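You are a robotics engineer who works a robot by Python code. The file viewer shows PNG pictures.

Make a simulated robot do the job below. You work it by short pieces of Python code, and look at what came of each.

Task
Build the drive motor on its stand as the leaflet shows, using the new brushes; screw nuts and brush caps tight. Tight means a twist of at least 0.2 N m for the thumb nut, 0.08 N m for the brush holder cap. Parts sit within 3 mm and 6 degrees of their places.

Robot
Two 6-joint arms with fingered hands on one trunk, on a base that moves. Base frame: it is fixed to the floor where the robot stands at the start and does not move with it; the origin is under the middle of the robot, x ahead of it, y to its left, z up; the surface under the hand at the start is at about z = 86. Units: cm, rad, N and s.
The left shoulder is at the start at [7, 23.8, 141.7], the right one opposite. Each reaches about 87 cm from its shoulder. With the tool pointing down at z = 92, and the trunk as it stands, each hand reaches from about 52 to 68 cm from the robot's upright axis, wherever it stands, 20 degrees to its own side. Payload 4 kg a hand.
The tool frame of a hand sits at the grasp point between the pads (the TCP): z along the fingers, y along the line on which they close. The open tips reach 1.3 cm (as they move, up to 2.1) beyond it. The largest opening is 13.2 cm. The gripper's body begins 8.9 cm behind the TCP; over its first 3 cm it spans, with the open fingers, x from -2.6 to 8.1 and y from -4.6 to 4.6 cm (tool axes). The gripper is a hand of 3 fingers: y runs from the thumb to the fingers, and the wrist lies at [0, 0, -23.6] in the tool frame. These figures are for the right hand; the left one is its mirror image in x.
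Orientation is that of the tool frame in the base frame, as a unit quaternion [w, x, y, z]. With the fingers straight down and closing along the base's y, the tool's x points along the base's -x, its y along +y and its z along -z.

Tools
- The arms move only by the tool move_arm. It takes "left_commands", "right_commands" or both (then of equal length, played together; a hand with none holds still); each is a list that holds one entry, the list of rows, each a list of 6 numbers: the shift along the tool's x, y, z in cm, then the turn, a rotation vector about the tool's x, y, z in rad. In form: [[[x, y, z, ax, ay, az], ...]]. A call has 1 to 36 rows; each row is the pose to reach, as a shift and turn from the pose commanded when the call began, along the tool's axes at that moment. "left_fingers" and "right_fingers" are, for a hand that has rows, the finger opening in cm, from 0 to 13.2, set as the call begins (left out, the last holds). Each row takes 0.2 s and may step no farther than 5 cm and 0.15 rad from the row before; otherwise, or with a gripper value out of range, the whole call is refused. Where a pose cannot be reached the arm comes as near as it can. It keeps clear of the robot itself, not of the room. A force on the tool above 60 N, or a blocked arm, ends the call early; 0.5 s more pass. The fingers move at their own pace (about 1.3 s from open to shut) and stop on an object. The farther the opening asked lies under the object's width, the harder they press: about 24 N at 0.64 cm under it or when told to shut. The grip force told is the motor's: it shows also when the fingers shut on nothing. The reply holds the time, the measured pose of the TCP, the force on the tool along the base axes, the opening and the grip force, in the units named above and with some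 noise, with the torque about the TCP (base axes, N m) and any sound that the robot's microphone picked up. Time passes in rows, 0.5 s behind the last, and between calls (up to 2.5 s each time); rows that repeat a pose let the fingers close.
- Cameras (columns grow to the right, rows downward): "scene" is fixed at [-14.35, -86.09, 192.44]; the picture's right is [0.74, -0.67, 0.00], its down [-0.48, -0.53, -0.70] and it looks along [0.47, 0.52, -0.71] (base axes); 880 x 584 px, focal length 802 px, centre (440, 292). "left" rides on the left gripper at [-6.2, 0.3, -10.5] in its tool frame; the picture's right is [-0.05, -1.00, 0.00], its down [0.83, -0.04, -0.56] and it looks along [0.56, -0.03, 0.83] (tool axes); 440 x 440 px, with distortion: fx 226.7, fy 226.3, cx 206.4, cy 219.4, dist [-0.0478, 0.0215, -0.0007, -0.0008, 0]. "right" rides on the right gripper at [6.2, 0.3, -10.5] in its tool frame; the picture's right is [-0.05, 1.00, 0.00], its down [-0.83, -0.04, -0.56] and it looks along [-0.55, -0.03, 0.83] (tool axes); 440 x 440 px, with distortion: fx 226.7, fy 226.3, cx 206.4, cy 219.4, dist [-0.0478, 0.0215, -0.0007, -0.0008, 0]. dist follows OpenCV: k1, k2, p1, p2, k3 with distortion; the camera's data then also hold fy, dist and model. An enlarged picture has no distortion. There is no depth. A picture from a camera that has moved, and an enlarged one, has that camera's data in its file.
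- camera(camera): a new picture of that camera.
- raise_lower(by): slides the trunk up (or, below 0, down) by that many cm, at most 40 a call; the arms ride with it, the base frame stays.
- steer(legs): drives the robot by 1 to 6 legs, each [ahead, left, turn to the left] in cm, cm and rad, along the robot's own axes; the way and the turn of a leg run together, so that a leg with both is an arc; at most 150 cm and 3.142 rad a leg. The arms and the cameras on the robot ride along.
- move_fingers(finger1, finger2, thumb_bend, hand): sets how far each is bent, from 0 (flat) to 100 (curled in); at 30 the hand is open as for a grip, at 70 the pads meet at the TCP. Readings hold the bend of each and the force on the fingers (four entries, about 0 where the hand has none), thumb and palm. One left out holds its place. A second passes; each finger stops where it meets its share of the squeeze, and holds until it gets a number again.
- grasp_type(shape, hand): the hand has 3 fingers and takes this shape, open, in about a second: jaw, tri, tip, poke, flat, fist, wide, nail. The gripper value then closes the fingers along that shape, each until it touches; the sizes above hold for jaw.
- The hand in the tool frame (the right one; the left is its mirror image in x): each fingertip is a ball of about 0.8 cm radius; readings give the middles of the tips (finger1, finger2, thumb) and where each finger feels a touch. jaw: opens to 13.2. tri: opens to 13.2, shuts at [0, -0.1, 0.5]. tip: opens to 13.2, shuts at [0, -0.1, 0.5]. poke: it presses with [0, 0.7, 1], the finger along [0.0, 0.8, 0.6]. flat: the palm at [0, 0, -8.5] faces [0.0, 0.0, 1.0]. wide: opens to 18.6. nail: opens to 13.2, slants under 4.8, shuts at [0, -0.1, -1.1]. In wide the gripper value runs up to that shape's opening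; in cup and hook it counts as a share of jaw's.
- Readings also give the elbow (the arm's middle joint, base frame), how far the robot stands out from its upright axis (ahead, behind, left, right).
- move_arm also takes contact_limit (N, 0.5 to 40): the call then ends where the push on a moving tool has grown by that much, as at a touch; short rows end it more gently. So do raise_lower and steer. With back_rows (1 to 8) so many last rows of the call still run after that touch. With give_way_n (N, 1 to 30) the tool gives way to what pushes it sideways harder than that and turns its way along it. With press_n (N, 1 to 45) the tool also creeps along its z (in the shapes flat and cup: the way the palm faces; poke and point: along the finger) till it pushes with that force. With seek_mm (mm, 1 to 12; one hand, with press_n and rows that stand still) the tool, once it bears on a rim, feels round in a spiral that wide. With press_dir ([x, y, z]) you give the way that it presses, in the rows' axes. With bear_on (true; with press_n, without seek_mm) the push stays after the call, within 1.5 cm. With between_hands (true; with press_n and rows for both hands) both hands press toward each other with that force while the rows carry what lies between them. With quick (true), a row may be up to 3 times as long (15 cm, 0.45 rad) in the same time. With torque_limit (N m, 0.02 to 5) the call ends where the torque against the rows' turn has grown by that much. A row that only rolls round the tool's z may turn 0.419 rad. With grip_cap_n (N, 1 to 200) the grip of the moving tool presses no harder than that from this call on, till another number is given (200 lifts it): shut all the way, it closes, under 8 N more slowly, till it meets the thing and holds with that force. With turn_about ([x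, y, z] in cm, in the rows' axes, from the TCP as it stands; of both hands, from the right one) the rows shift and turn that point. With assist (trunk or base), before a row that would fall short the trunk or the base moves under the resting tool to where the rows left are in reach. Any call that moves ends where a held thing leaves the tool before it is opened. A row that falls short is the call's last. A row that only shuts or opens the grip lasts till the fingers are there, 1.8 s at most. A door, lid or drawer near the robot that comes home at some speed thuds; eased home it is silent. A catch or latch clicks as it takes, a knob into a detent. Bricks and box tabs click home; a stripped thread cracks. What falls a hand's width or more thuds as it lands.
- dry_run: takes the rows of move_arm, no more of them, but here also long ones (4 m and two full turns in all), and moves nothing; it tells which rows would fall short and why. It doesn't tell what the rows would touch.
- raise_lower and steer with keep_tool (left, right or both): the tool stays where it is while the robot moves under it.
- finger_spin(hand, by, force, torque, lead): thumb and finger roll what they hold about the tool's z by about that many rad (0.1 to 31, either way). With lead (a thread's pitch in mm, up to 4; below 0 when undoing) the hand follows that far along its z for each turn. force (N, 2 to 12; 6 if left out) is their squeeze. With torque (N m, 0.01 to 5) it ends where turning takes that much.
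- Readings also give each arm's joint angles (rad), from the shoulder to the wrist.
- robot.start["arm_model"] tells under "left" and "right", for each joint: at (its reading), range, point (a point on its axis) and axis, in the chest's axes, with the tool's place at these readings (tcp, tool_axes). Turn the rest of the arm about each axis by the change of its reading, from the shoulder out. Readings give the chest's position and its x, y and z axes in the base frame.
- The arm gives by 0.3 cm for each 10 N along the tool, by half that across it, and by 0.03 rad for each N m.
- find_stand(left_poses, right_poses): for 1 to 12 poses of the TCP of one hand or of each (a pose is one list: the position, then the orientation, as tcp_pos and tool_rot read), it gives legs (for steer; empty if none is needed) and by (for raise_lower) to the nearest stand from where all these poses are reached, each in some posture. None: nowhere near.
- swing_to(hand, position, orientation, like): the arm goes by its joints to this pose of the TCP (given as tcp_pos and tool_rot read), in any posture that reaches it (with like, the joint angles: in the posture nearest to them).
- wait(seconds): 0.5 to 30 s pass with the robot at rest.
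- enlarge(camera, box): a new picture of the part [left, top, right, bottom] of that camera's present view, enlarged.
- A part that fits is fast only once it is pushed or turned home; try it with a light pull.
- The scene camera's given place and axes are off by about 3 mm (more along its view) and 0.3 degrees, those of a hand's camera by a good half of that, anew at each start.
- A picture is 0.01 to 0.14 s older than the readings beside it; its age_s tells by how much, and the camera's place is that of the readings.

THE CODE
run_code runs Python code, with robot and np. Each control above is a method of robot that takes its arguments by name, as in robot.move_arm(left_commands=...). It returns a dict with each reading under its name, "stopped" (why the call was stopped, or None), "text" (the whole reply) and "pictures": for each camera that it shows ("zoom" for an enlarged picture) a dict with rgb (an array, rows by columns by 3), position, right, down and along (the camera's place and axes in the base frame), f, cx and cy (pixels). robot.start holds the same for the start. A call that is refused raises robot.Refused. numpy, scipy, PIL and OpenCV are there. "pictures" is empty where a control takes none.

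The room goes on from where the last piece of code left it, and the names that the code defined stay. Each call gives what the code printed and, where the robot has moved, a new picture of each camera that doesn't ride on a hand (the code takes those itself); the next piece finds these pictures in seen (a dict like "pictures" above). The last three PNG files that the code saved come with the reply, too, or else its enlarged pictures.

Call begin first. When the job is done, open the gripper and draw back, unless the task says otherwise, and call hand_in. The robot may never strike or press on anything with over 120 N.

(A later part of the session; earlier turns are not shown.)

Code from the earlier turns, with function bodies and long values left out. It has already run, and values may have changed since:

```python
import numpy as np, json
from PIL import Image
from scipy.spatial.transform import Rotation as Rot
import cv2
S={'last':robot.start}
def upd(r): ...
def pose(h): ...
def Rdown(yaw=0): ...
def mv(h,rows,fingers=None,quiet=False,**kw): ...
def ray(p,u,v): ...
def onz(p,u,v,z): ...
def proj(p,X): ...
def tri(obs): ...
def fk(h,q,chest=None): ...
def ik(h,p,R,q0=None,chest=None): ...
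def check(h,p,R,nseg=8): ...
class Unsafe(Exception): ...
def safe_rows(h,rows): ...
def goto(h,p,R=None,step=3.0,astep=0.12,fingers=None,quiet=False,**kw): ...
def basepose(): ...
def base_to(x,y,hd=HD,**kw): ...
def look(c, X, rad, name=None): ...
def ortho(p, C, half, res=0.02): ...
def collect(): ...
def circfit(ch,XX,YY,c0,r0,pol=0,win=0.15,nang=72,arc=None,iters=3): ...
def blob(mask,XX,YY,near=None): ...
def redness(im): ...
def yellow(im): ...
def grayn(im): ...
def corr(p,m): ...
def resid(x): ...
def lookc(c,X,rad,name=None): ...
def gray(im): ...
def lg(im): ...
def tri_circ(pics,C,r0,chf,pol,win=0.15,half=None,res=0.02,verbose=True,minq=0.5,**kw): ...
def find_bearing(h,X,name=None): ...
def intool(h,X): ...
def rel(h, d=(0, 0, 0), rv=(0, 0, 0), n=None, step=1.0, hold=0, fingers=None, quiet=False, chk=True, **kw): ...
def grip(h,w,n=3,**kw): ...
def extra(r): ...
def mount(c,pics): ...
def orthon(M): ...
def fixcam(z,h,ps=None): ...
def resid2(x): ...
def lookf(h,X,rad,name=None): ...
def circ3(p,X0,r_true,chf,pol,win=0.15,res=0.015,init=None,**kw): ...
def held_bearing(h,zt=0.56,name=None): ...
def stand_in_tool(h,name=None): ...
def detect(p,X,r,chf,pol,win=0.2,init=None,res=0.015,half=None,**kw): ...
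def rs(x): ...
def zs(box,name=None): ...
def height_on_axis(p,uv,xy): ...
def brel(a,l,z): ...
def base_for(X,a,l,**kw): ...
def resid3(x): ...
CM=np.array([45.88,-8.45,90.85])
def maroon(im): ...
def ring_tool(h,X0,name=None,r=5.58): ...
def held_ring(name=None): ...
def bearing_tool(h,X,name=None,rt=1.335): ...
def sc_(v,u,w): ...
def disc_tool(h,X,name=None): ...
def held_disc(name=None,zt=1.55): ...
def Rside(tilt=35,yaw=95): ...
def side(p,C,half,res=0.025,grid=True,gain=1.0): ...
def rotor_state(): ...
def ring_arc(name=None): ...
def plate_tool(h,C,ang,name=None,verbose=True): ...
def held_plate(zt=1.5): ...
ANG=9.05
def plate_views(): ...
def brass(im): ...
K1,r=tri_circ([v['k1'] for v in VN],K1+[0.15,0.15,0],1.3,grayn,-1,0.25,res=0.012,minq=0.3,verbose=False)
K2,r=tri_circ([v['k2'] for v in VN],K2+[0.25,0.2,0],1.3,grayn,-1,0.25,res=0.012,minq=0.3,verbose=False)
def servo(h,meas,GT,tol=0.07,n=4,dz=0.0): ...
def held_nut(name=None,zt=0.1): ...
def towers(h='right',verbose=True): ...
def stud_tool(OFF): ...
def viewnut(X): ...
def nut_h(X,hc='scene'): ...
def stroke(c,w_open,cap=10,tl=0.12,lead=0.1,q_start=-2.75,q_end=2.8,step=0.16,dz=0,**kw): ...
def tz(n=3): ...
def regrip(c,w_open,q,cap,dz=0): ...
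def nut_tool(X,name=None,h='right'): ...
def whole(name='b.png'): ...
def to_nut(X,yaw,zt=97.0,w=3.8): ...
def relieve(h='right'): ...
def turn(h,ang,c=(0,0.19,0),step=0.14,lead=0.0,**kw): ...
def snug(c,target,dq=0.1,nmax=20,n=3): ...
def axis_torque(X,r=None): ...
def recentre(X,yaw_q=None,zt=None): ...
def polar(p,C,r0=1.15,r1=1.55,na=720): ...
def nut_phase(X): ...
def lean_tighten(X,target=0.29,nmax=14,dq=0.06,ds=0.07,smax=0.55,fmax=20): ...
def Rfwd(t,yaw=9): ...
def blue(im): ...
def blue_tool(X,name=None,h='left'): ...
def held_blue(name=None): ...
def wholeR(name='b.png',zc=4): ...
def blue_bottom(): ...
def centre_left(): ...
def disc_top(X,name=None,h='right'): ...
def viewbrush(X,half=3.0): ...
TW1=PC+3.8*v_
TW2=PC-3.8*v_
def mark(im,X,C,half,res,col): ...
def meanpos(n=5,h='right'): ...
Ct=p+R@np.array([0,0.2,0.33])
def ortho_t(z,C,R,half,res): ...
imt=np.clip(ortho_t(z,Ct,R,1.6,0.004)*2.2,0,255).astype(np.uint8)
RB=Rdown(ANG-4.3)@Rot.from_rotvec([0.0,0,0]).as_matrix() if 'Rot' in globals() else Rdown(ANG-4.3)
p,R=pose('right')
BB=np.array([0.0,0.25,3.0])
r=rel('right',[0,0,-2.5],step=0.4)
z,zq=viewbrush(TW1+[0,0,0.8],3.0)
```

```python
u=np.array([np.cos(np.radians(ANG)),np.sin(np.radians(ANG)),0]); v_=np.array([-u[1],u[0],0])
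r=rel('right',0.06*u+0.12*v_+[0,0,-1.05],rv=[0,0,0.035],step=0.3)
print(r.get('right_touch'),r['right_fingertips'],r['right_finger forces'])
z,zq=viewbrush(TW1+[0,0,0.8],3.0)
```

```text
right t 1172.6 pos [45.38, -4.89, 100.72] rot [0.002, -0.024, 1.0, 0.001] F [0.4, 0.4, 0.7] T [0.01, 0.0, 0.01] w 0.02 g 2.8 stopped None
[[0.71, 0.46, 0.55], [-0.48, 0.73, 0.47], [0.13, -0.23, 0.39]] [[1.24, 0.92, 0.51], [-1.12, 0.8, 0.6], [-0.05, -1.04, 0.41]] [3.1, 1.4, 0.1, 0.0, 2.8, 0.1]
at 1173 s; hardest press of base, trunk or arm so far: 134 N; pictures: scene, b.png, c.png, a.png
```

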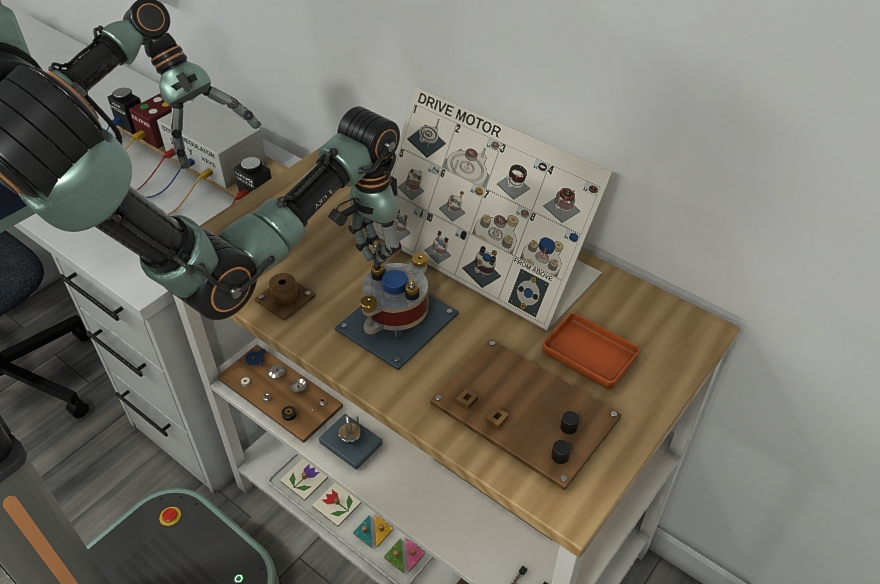

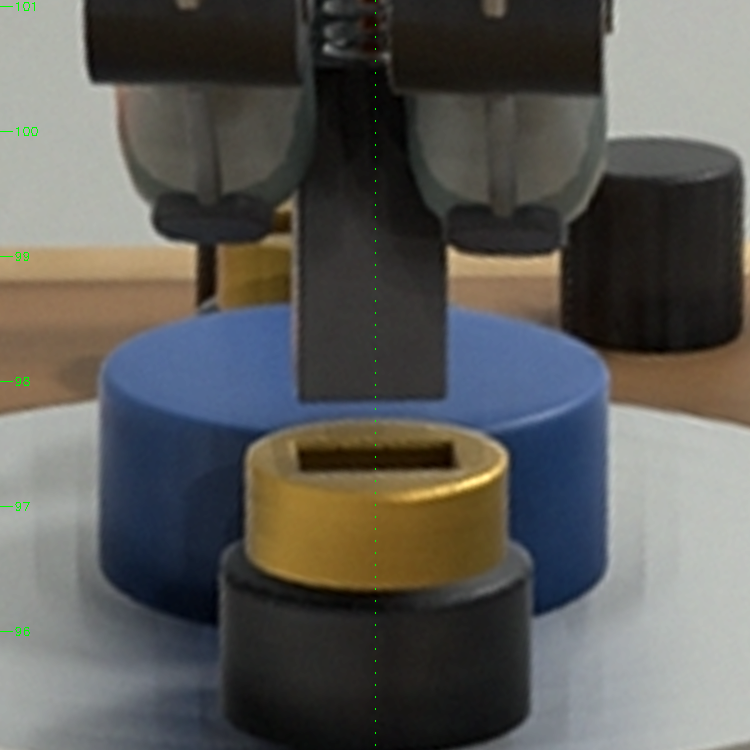

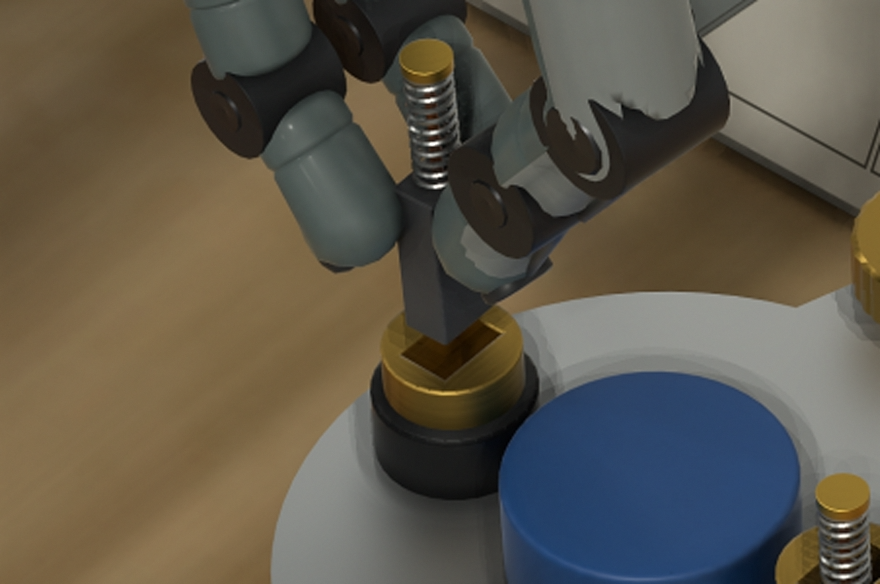

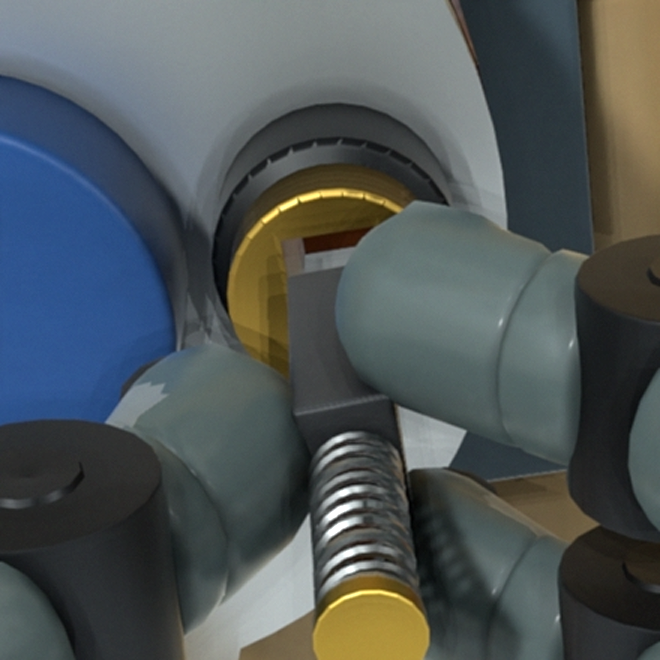

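```python
r=rel('right',-0.04*u+[0,0,-0.3],step=0.1)
z,zq=viewbrush(TW1+[0,0,0.8],3.0)
```

```text
right t 1173.9 pos [45.24, -4.88, 100.56] rot [0.002, -0.025, 1.0, 0.002] F [0.0, -0.4, 0.1] T [-0.01, 0.0, -0.02] w 0.02 g 2.8 stopped None
at 1174 s; hardest press of base, trunk or arm so far: 134 N; pictures: scene, b.png, c.png, a.png
```

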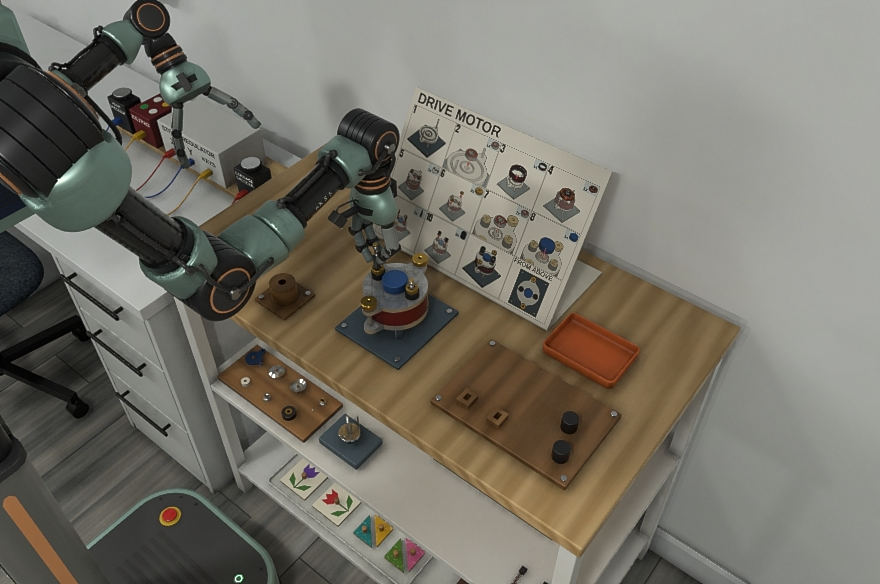

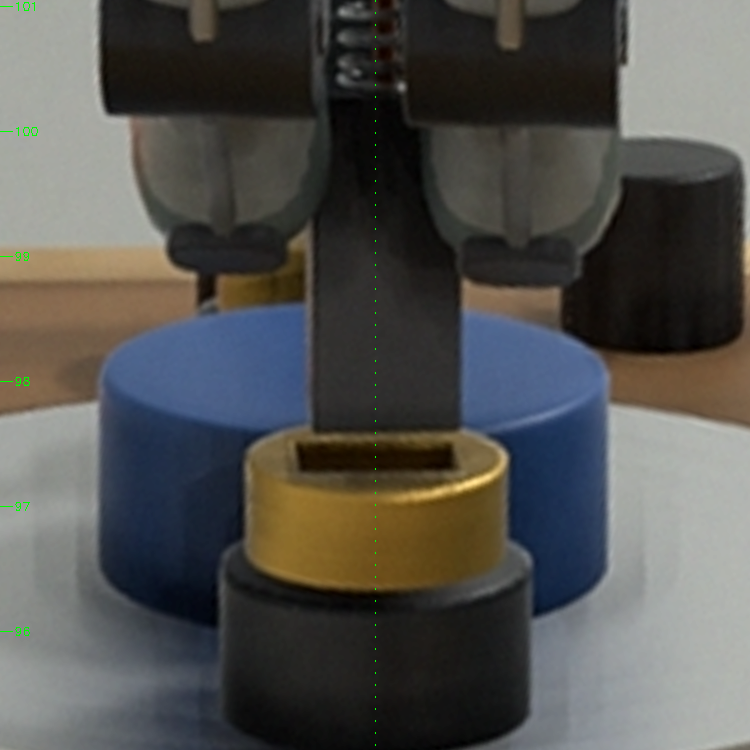

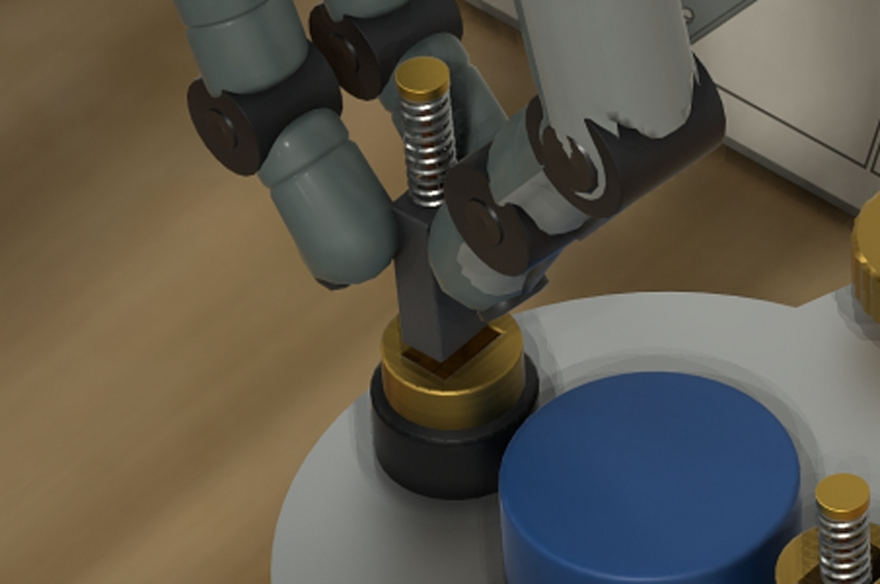

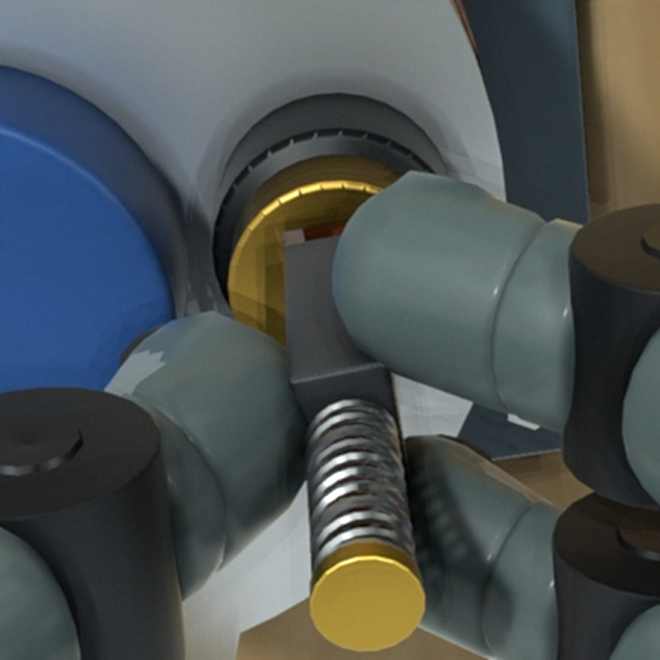

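```python
p,R=pose('right')
d1=R.T@(0.04*u+0.02*v_+[0,0,-0.1]); dn=R.T@np.array([0,0,-1.0])
rows=[[float(x) for x in np.r_[d1+dn*0.06*i,0,0,0]] for i in range(0,9)]
r=mv('right',rows,contact_limit=1.8)
print(r.get('right_touch'),r['right_fingertips'],r['right_finger forces'])
z,zq=viewbrush(TW1+[0,0,0.8],3.0)
```

```text
right t 1175.8 pos [45.38, -4.87, 100.03] rot [0.002, -0.025, 1.0, 0.002] F [0.3, 0.5, -0.2] T [0.03, -0.03, 0.01] w 0.02 g 3.1 stopped None
[[0.66, 0.48, 0.54], [-0.49, 0.74, 0.51], [0.07, -0.22, 0.4]] [[1.24, 0.92, 0.51], [-1.12, 0.8, 0.6], [-0.05, -1.04, 0.41]] [3.2, 1.4, 0.0, 0.0, 2.7, 0.1]
at 1176 s; hardest press of base, trunk or arm so far: 134 N; pictures: scene, b.png, c.png, a.png
```

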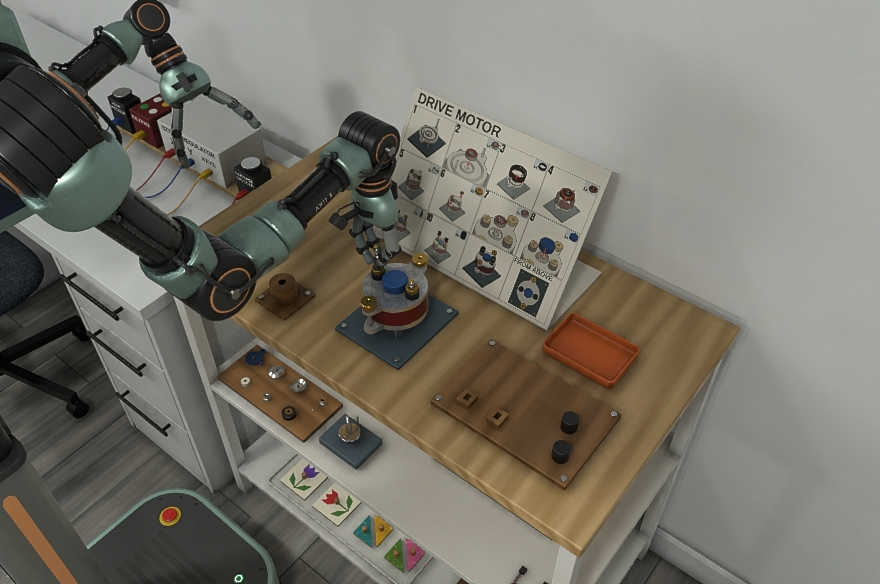

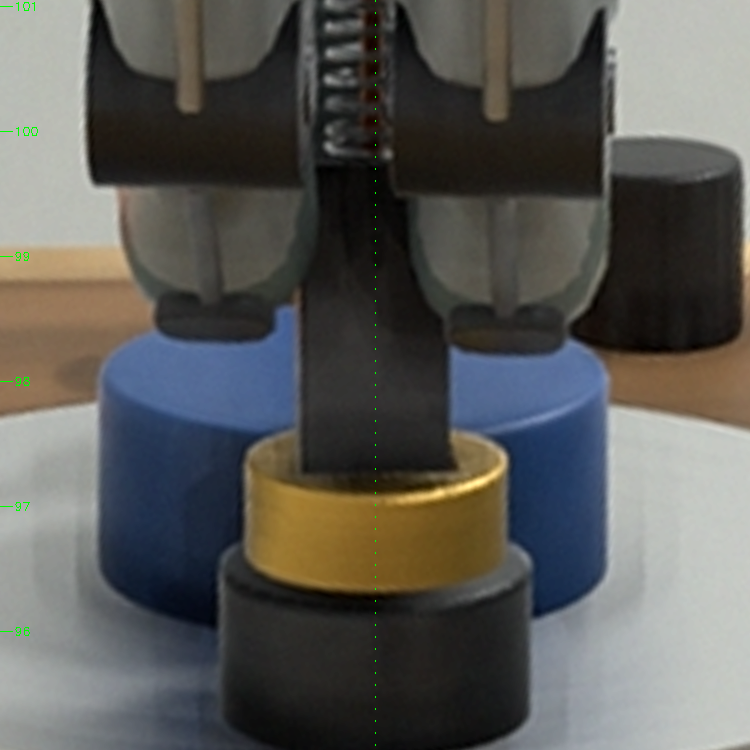

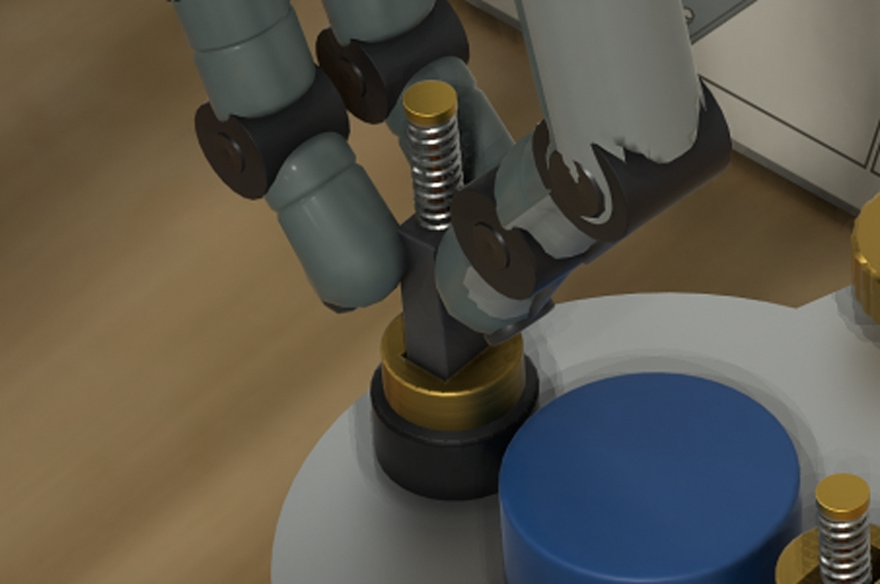

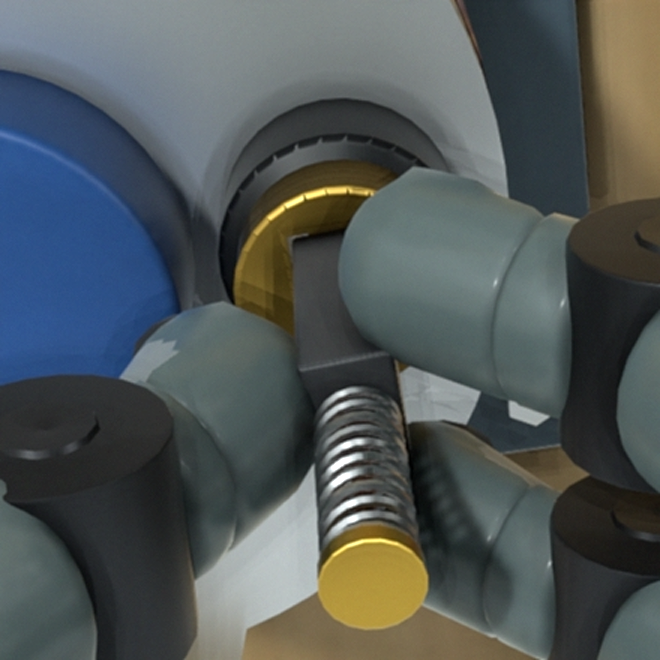

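```python
r=rel('right',[0,0,-1.0],step=0.06,contact_limit=1.8)
print(r.get('right_touch'),r['right_fingertips'],r['right_finger forces'])
if not r['stopped']:
    r=grip('right',2.2,4)
z,zq=viewbrush(TW1+[0,0,0.8],3.0)
```

```text
right t 1179.7 pos [45.48, -4.9, 98.83] rot [0.002, -0.025, 1.0, 0.002] F [0.0, -0.2, 1.2] T [0.01, 0.0, 0.01] w 0.01 g 2.8 stopped None
[[0.63, 0.44, 0.36], None, [0.1, -0.19, 0.33]] [[1.2, 0.6, 0.54], [-1.21, 0.78, 0.51], [-0.01, -0.8, 0.39]] [0.6, 0.1, 0.0, 0.0, 1.0, 0.1]
right t 1181.3 pos [45.47, -4.88, 98.84] rot [0.002, -0.025, 1.0, 0.002] F [1.2, 0.1, 0.3] T [-0.02, -0.03, -0.02] w 2.18 g 0.1 stopped None
   tips [[1.22, 1.88, 0.52], [-1.17, 1.84, 0.48], [-0.02, -2.0, 0.41]] ff [0.0, 0.0, 0.1, 0.1, 0.0, 0.1]
at 1181 s; hardest press of base, trunk or arm so far: 134 N; pictures: scene, b.png, c.png, a.png
```

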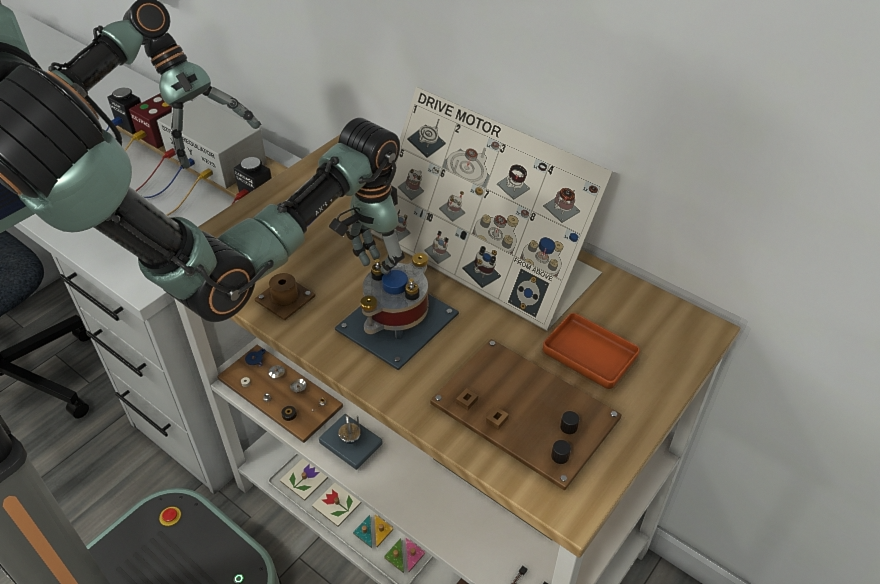

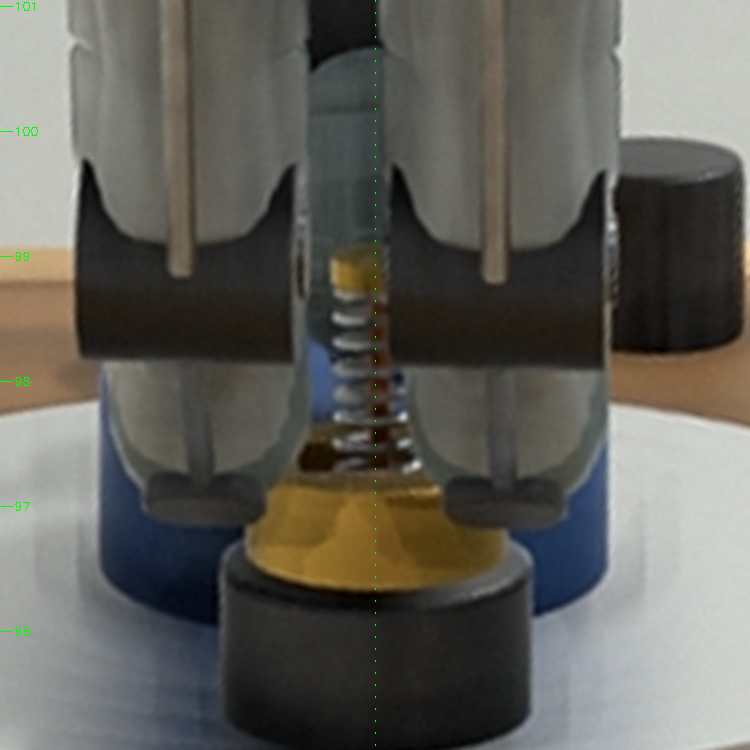

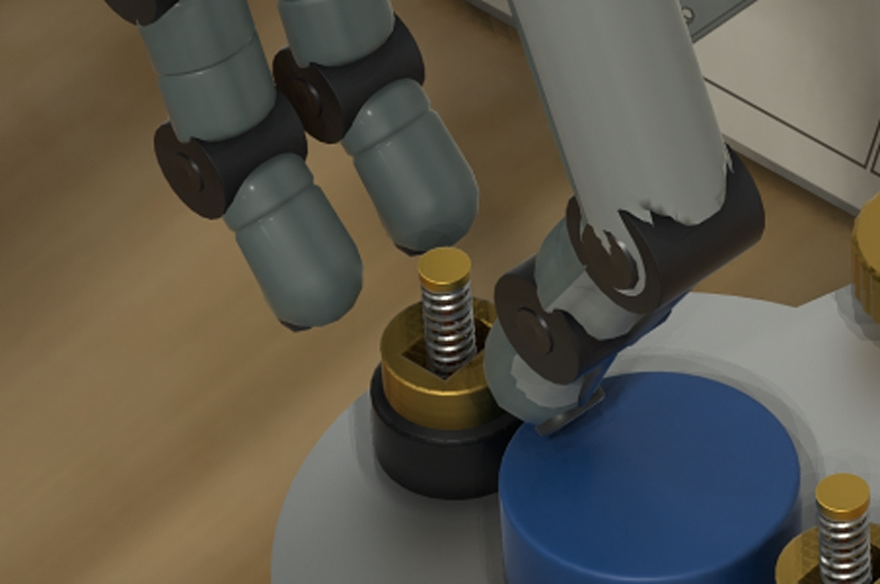

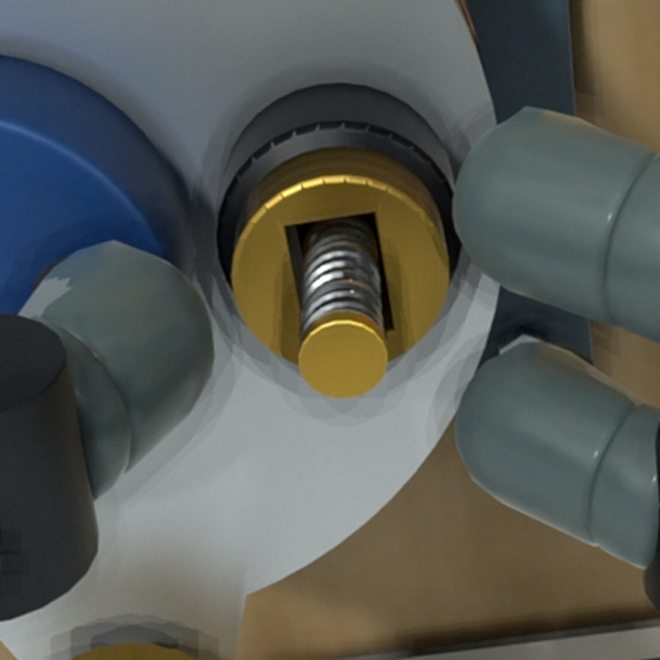

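```python
rel('right',[0,0,6.5],step=1.0)
p,R=pose('right'); goto('right',p,Rdown(ANG))
base_for([49,-46,0],51,-29)
zs([375,195,475,275],'a.png')
zs([535,395,600,470],'b.png')
print(pose('right')[0],K1,K2)
```

```text
right t 1183.1 pos [45.34, -4.77, 105.41] rot [0.003, -0.025, 1.0, 0.002] F [1.0, 0.4, 0.4] T [-0.03, 0.03, 0.05] w 2.18 g 0.1 stopped None
right t 1183.6 pos [45.27, -4.71, 105.41] rot [-0.003, -0.077, 0.997, -0.003] F [0.5, 0.1, 0.0] T [0.02, 0.02, 0.0] w 2.18 g 0.0 stopped None
base [ -5.95  -24.7     0.157] [-6.05, -25.31, 0.155] stopped None L [43.03, -1.18, 106.03] R [49.32, -39.88, 105.51]
[ 49.32 -39.88 105.51] [ 50.742 -44.816  89.684] [ 45.736 -47.471  89.701]
at 1186 s; hardest press of base, trunk or arm so far: 134 N; pictures: scene, a.png, b.png
```

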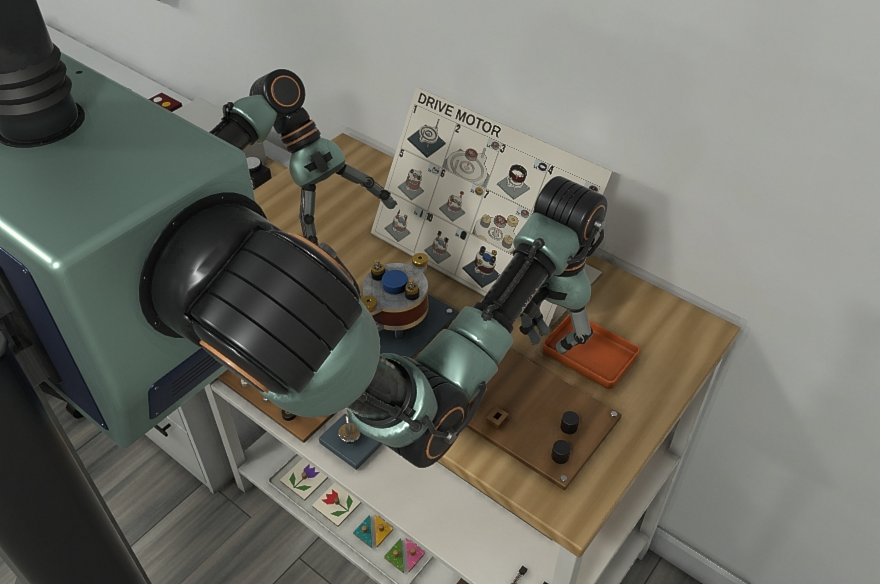

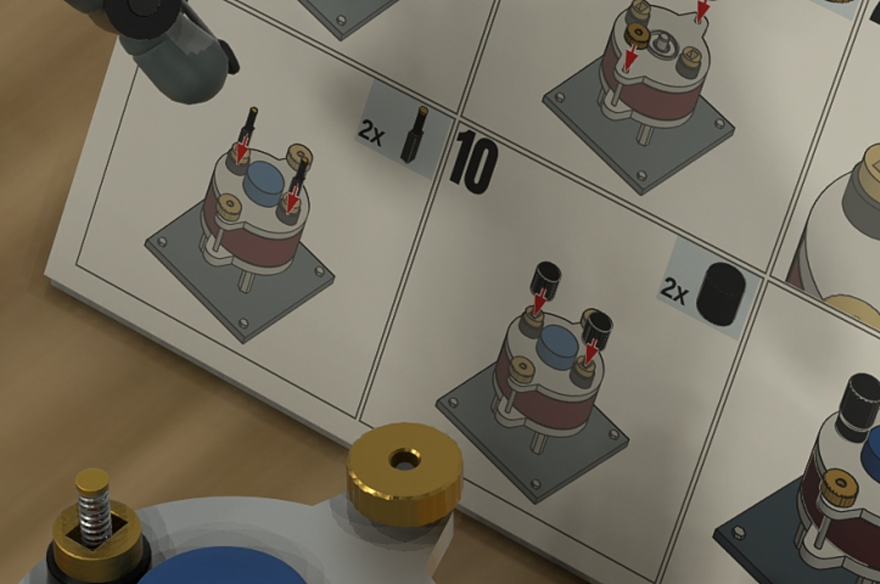

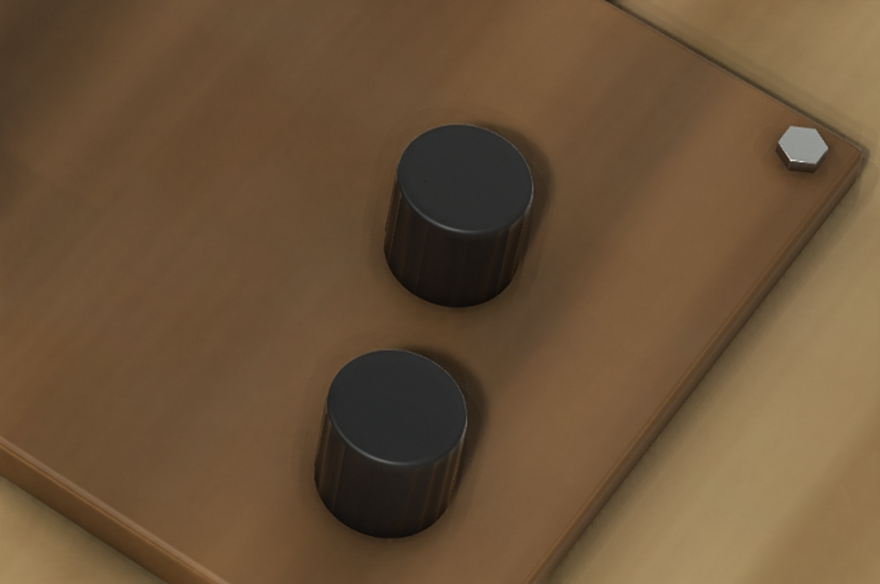

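```python
R0=Rdown(ANG); GT=np.array([0,0.1,0])
goto('right',np.r_[K1[:2],93.5]-R0@GT,R0,fingers=4.2)
def cap_top(X,name=None,h='right'):
    z=lookf(h,X,2.2,name); c,c3,r,q=circ3(z,X,1.31,grayn,-1,0.25,res=0.01)
    print('cap top',c,intool(h,c),'r %.3f q %.2f'%(r,q)); return intool(h,c),intool(h,c)
a,b=cap_top(K1,'a.png')
```

```text
right t 1188.1 pos [50.73, -45.16, 93.55] rot [0.0, -0.079, 0.997, 0.0] F [-0.5, 0.4, 1.3] T [0.02, -0.01, -0.01] w 4.12 g 0.1 stopped None
cap top [ 50.737 -44.856  89.684] [-0.055  0.299  3.866] r 1.327 q 1.00
at 1188 s; hardest press of base, trunk or arm so far: 134 N; pictures: scene, a.png
```

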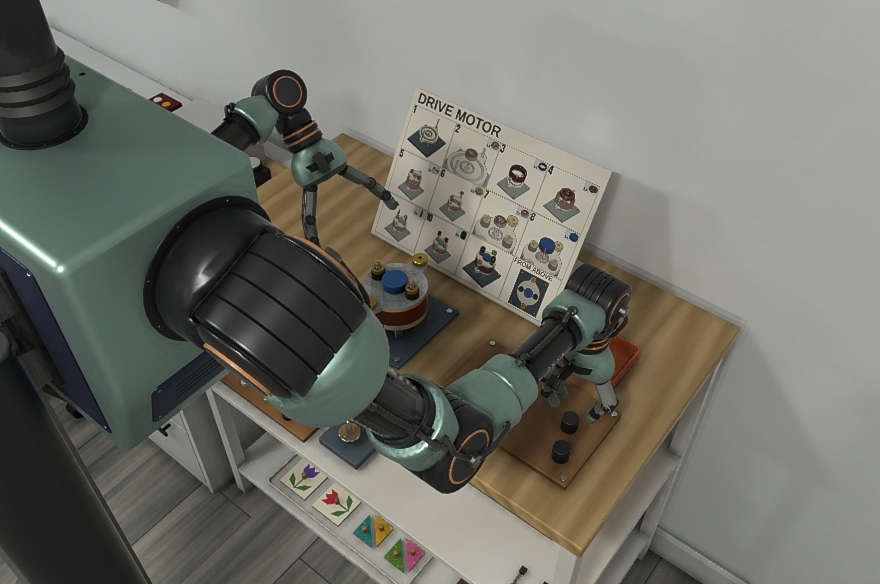

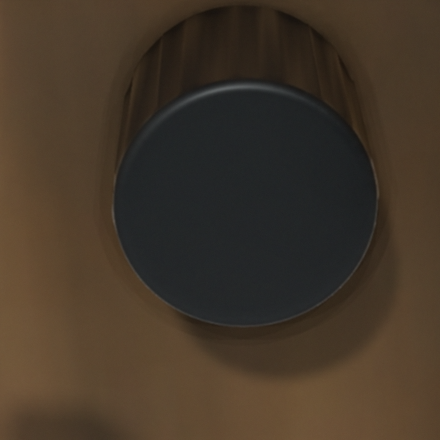

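```python
GT=np.array([0,0.19,0])
rel('right',[0,0,89.5-pose('right')[0][2]],step=0.5,contact_limit=3)
a,b=servo('right',lambda:cap_top(K1),GT,tol=0.07)
r=grip('right',0,5,grip_cap_n=8); print(r.get('right_touch'))
a,b=cap_top(K1)
z,zq=viewbrush(K1+[0,0,-1],3.0)
```

```text
right t 1190.3 pos [50.84, -45.3, 89.26] rot [0.0, -0.079, 0.997, 0.0] F [-0.2, -0.1, 0.3] T [0.0, 0.01, 0.0] w 4.12 g 0.2 stopped None
cap top [ 50.665 -44.922  89.684] [ 0.113  0.4   -0.424] r 1.310 q 0.99
cap top [ 50.559 -44.895  89.684] [ 0.031  0.314 -0.414] r 1.312 q 0.94
cap top [ 50.646 -44.905  89.684] [-0.007  0.135 -0.434] r 1.310 q 1.00
right t 1193.3 pos [50.66, -45.06, 89.25] rot [0.0, -0.079, 0.997, 0.0] F [-0.4, 0.1, 0.9] T [-0.01, 0.0, -0.01] w 1.97 g 5.7 stopped None
   tips [[1.15, 1.66, 0.56], [-1.19, 1.83, 0.45], [-0.03, -1.88, 0.36]] ff [2.4, 3.7, 0.1, 0.0, 5.7, 0.1]
[[0.81, 1.13, 0.47], [-0.8, 1.37, 0.54], [-0.09, -1.08, 0.4]]
cap top [ 50.674 -44.859  89.684] [-0.046  0.196 -0.434] r 1.308 q 0.76
at 1193 s; hardest press of base, trunk or arm so far: 134 N; pictures: scene, b.png, c.png, a.png
```

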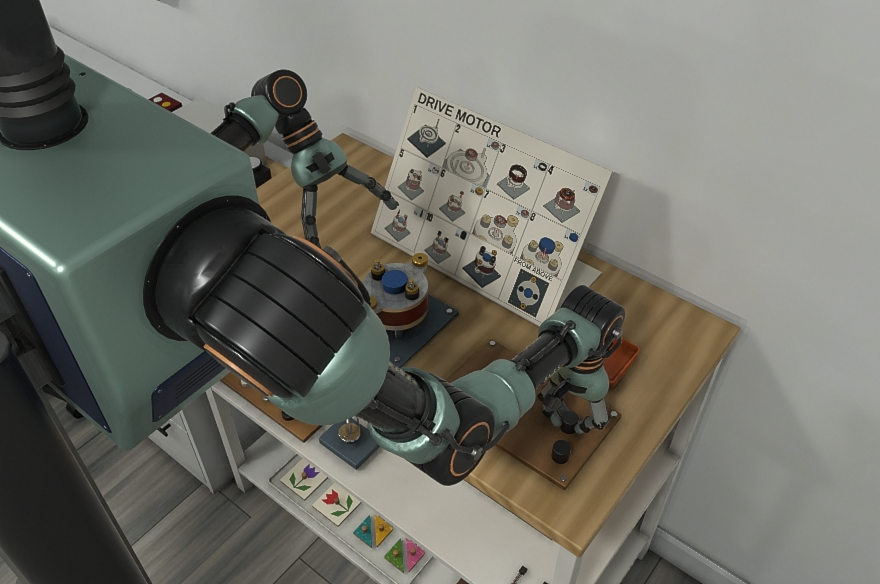

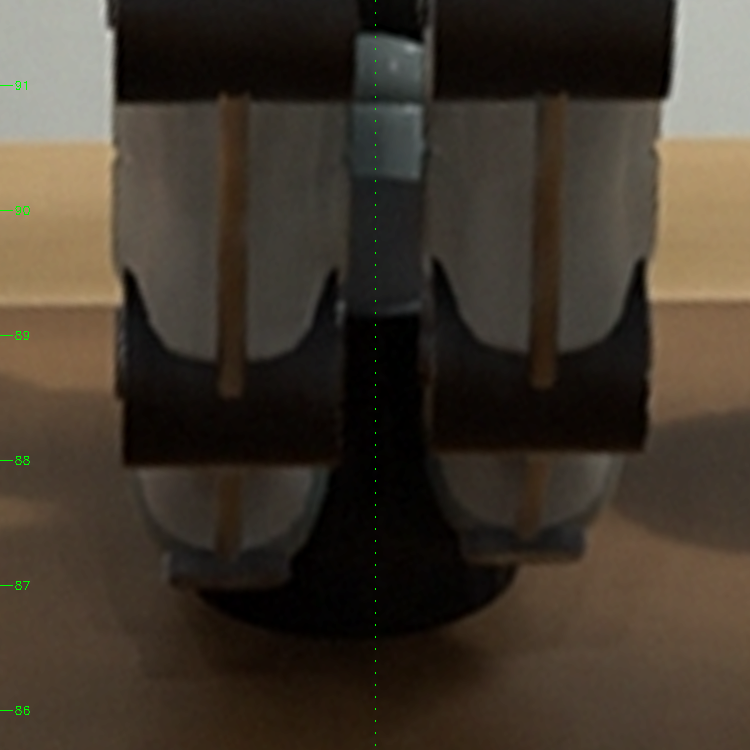

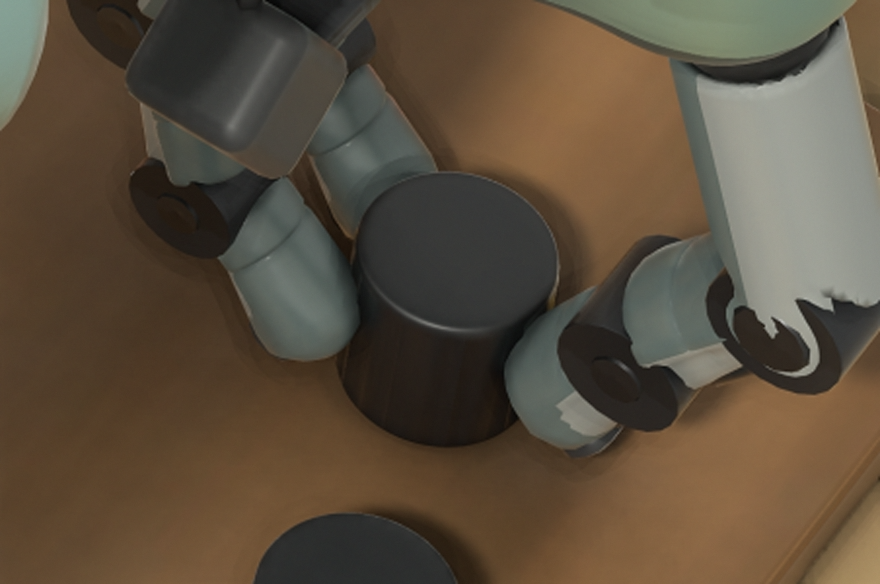

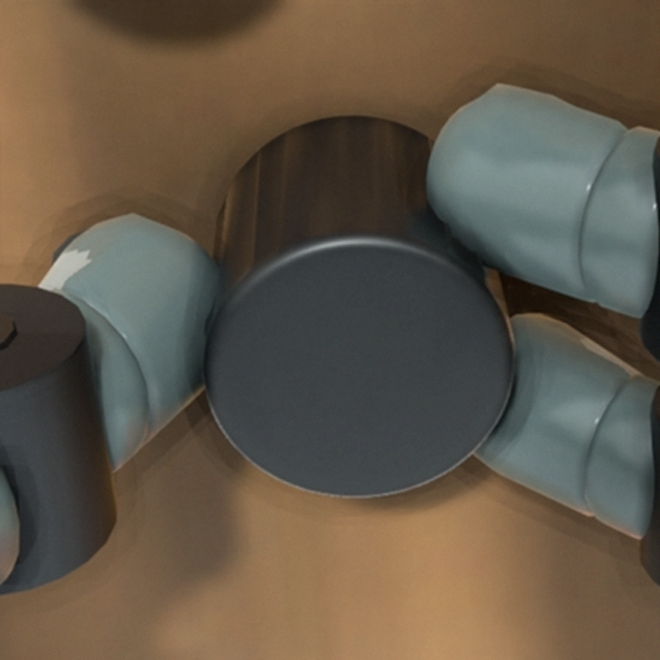

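```python
r=rel('right',[0,0,3],step=0.3)
r=rel('right',[0,0,6],step=0.7)
print(r.get('right_touch'),r['right_fingertips'],r['right_finger forces'])
p,R=pose('right')
a,b=cap_top(p+R@np.array([0,0.19,-0.43]))
goto('right',p,Rdown(ANG-90),astep=0.12)
p,R=pose('right')
z,zq=viewbrush(p+[0,0,-0.5],3.0)
```

```text
right t 1195.6 pos [50.48, -44.9, 92.39] rot [0.0, -0.079, 0.997, 0.0] F [0.2, -0.5, 0.5] T [0.02, 0.0, 0.0] w 1.97 g 5.3 stopped None
right t 1197.8 pos [50.66, -44.96, 98.37] rot [0.0, -0.079, 0.997, 0.0] F [-0.3, -0.3, -0.4] T [-0.01, -0.01, 0.02] w 1.97 g 5.7 stopped None
[[0.83, 1.11, 0.45], [-0.78, 1.4, 0.52], [-0.12, -1.11, 0.44]] [[1.15, 1.66, 0.56], [-1.19, 1.83, 0.45], [-0.03, -1.88, 0.36]] [2.5, 3.7, 0.0, 0.0, 5.8, 0.0]
cap top [ 50.676 -44.752  98.8  ] [-0.048  0.203 -0.43 ] r 1.306 q 0.79
right t 1201.0 pos [50.69, -44.99, 98.39] rot [-0.004, 0.649, 0.761, 0.0] F [0.6, -0.4, 0.1] T [-0.04, -0.01, 0.0] w 1.97 g 5.8 stopped None
at 1201 s; hardest press of base, trunk or arm so far: 134 N; pictures: scene, b.png, c.png, a.png
```

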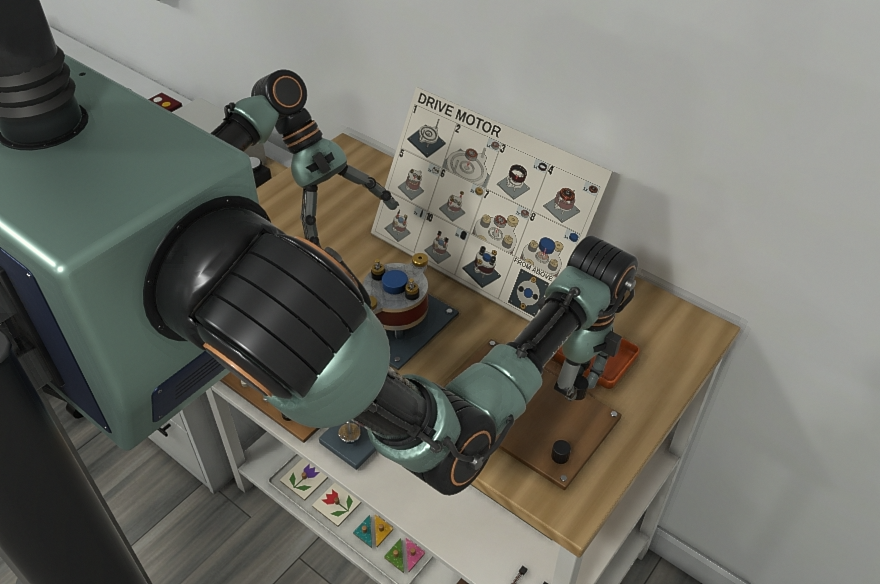

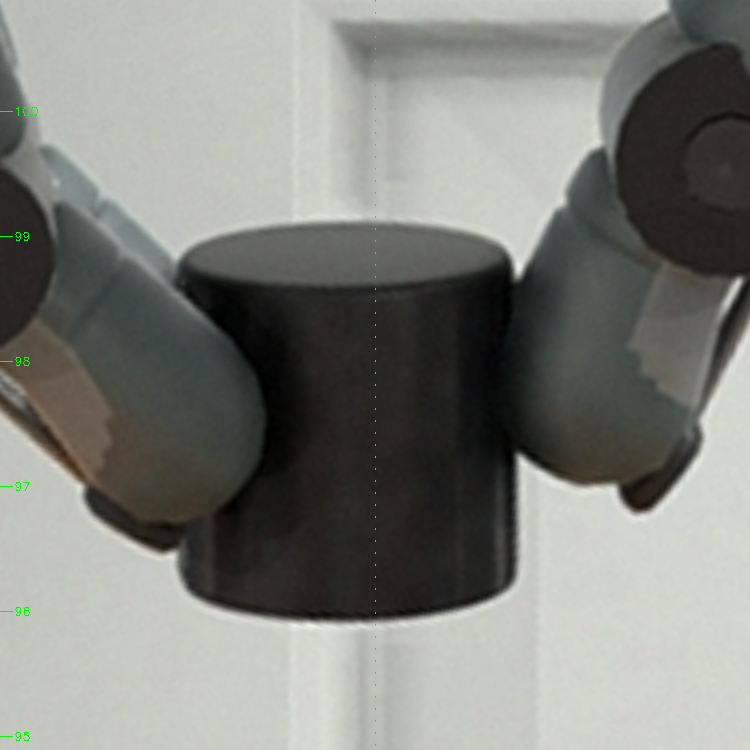

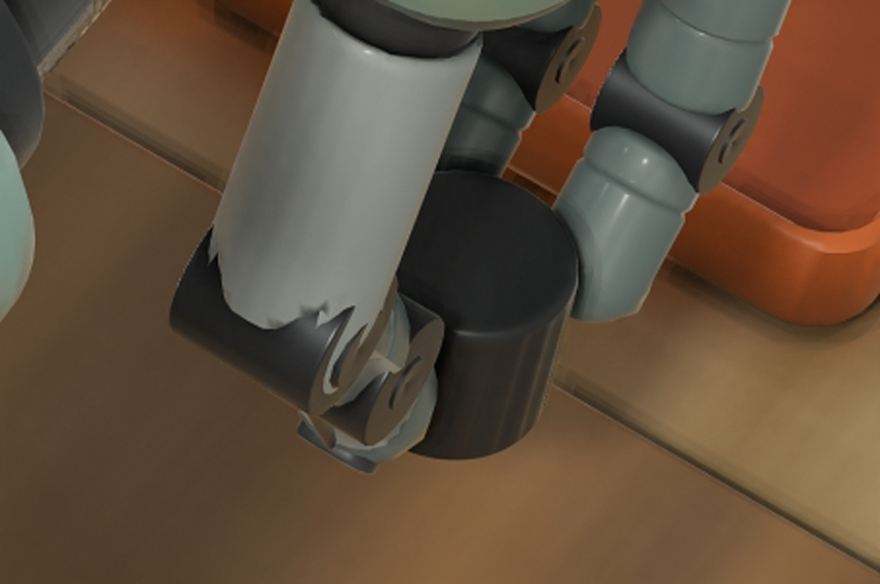

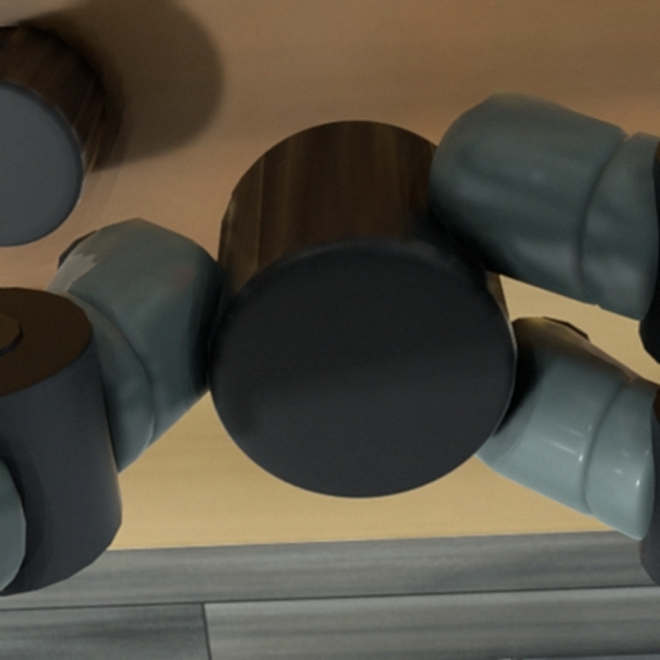

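```python
p,R=pose('right')
goto('right',[p[0],p[1],104.5],Rdown(ANG),astep=0.12)
base_for(CM,52,-27)
KB=np.array([-0.05,0.2,2.15])
R0=Rdown(ANG)
print(pose('right')[0])
r=goto('right',TW2+[0,0,5.0]-R0@KB,R0,step=1.0)
r=rel('right',[0,0,-2.7],step=0.4)
z,zq=viewbrush(TW2+[0,0,1.0],3.0)
```

```text
right t 1204.2 pos [50.59, -44.95, 104.58] rot [0.004, -0.078, 0.997, -0.003] F [0.9, -0.5, 0.3] T [0.0, -0.02, 0.02] w 1.97 g 5.5 stopped None
base [-9.91   9.63   0.163] [-10.53, 10.2, 0.156] stopped None L [38.87, 33.6, 106.08] R [46.59, -9.57, 104.44]
[ 46.59  -9.57 104.44]
right t 1208.4 pos [46.44, -12.36, 104.42] rot [0.0, -0.079, 0.997, -0.001] F [0.2, 0.8, 0.1] T [0.01, 0.04, -0.02] w 1.97 g 5.5 stopped None
right t 1210.2 pos [46.55, -12.38, 101.66] rot [-0.001, -0.079, 0.997, -0.001] F [-0.3, -0.3, 0.2] T [-0.01, 0.02, 0.0] w 1.97 g 5.4 stopped None
at 1210 s; hardest press of base, trunk or arm so far: 134 N; pictures: scene, b.png, c.png, a.png
```

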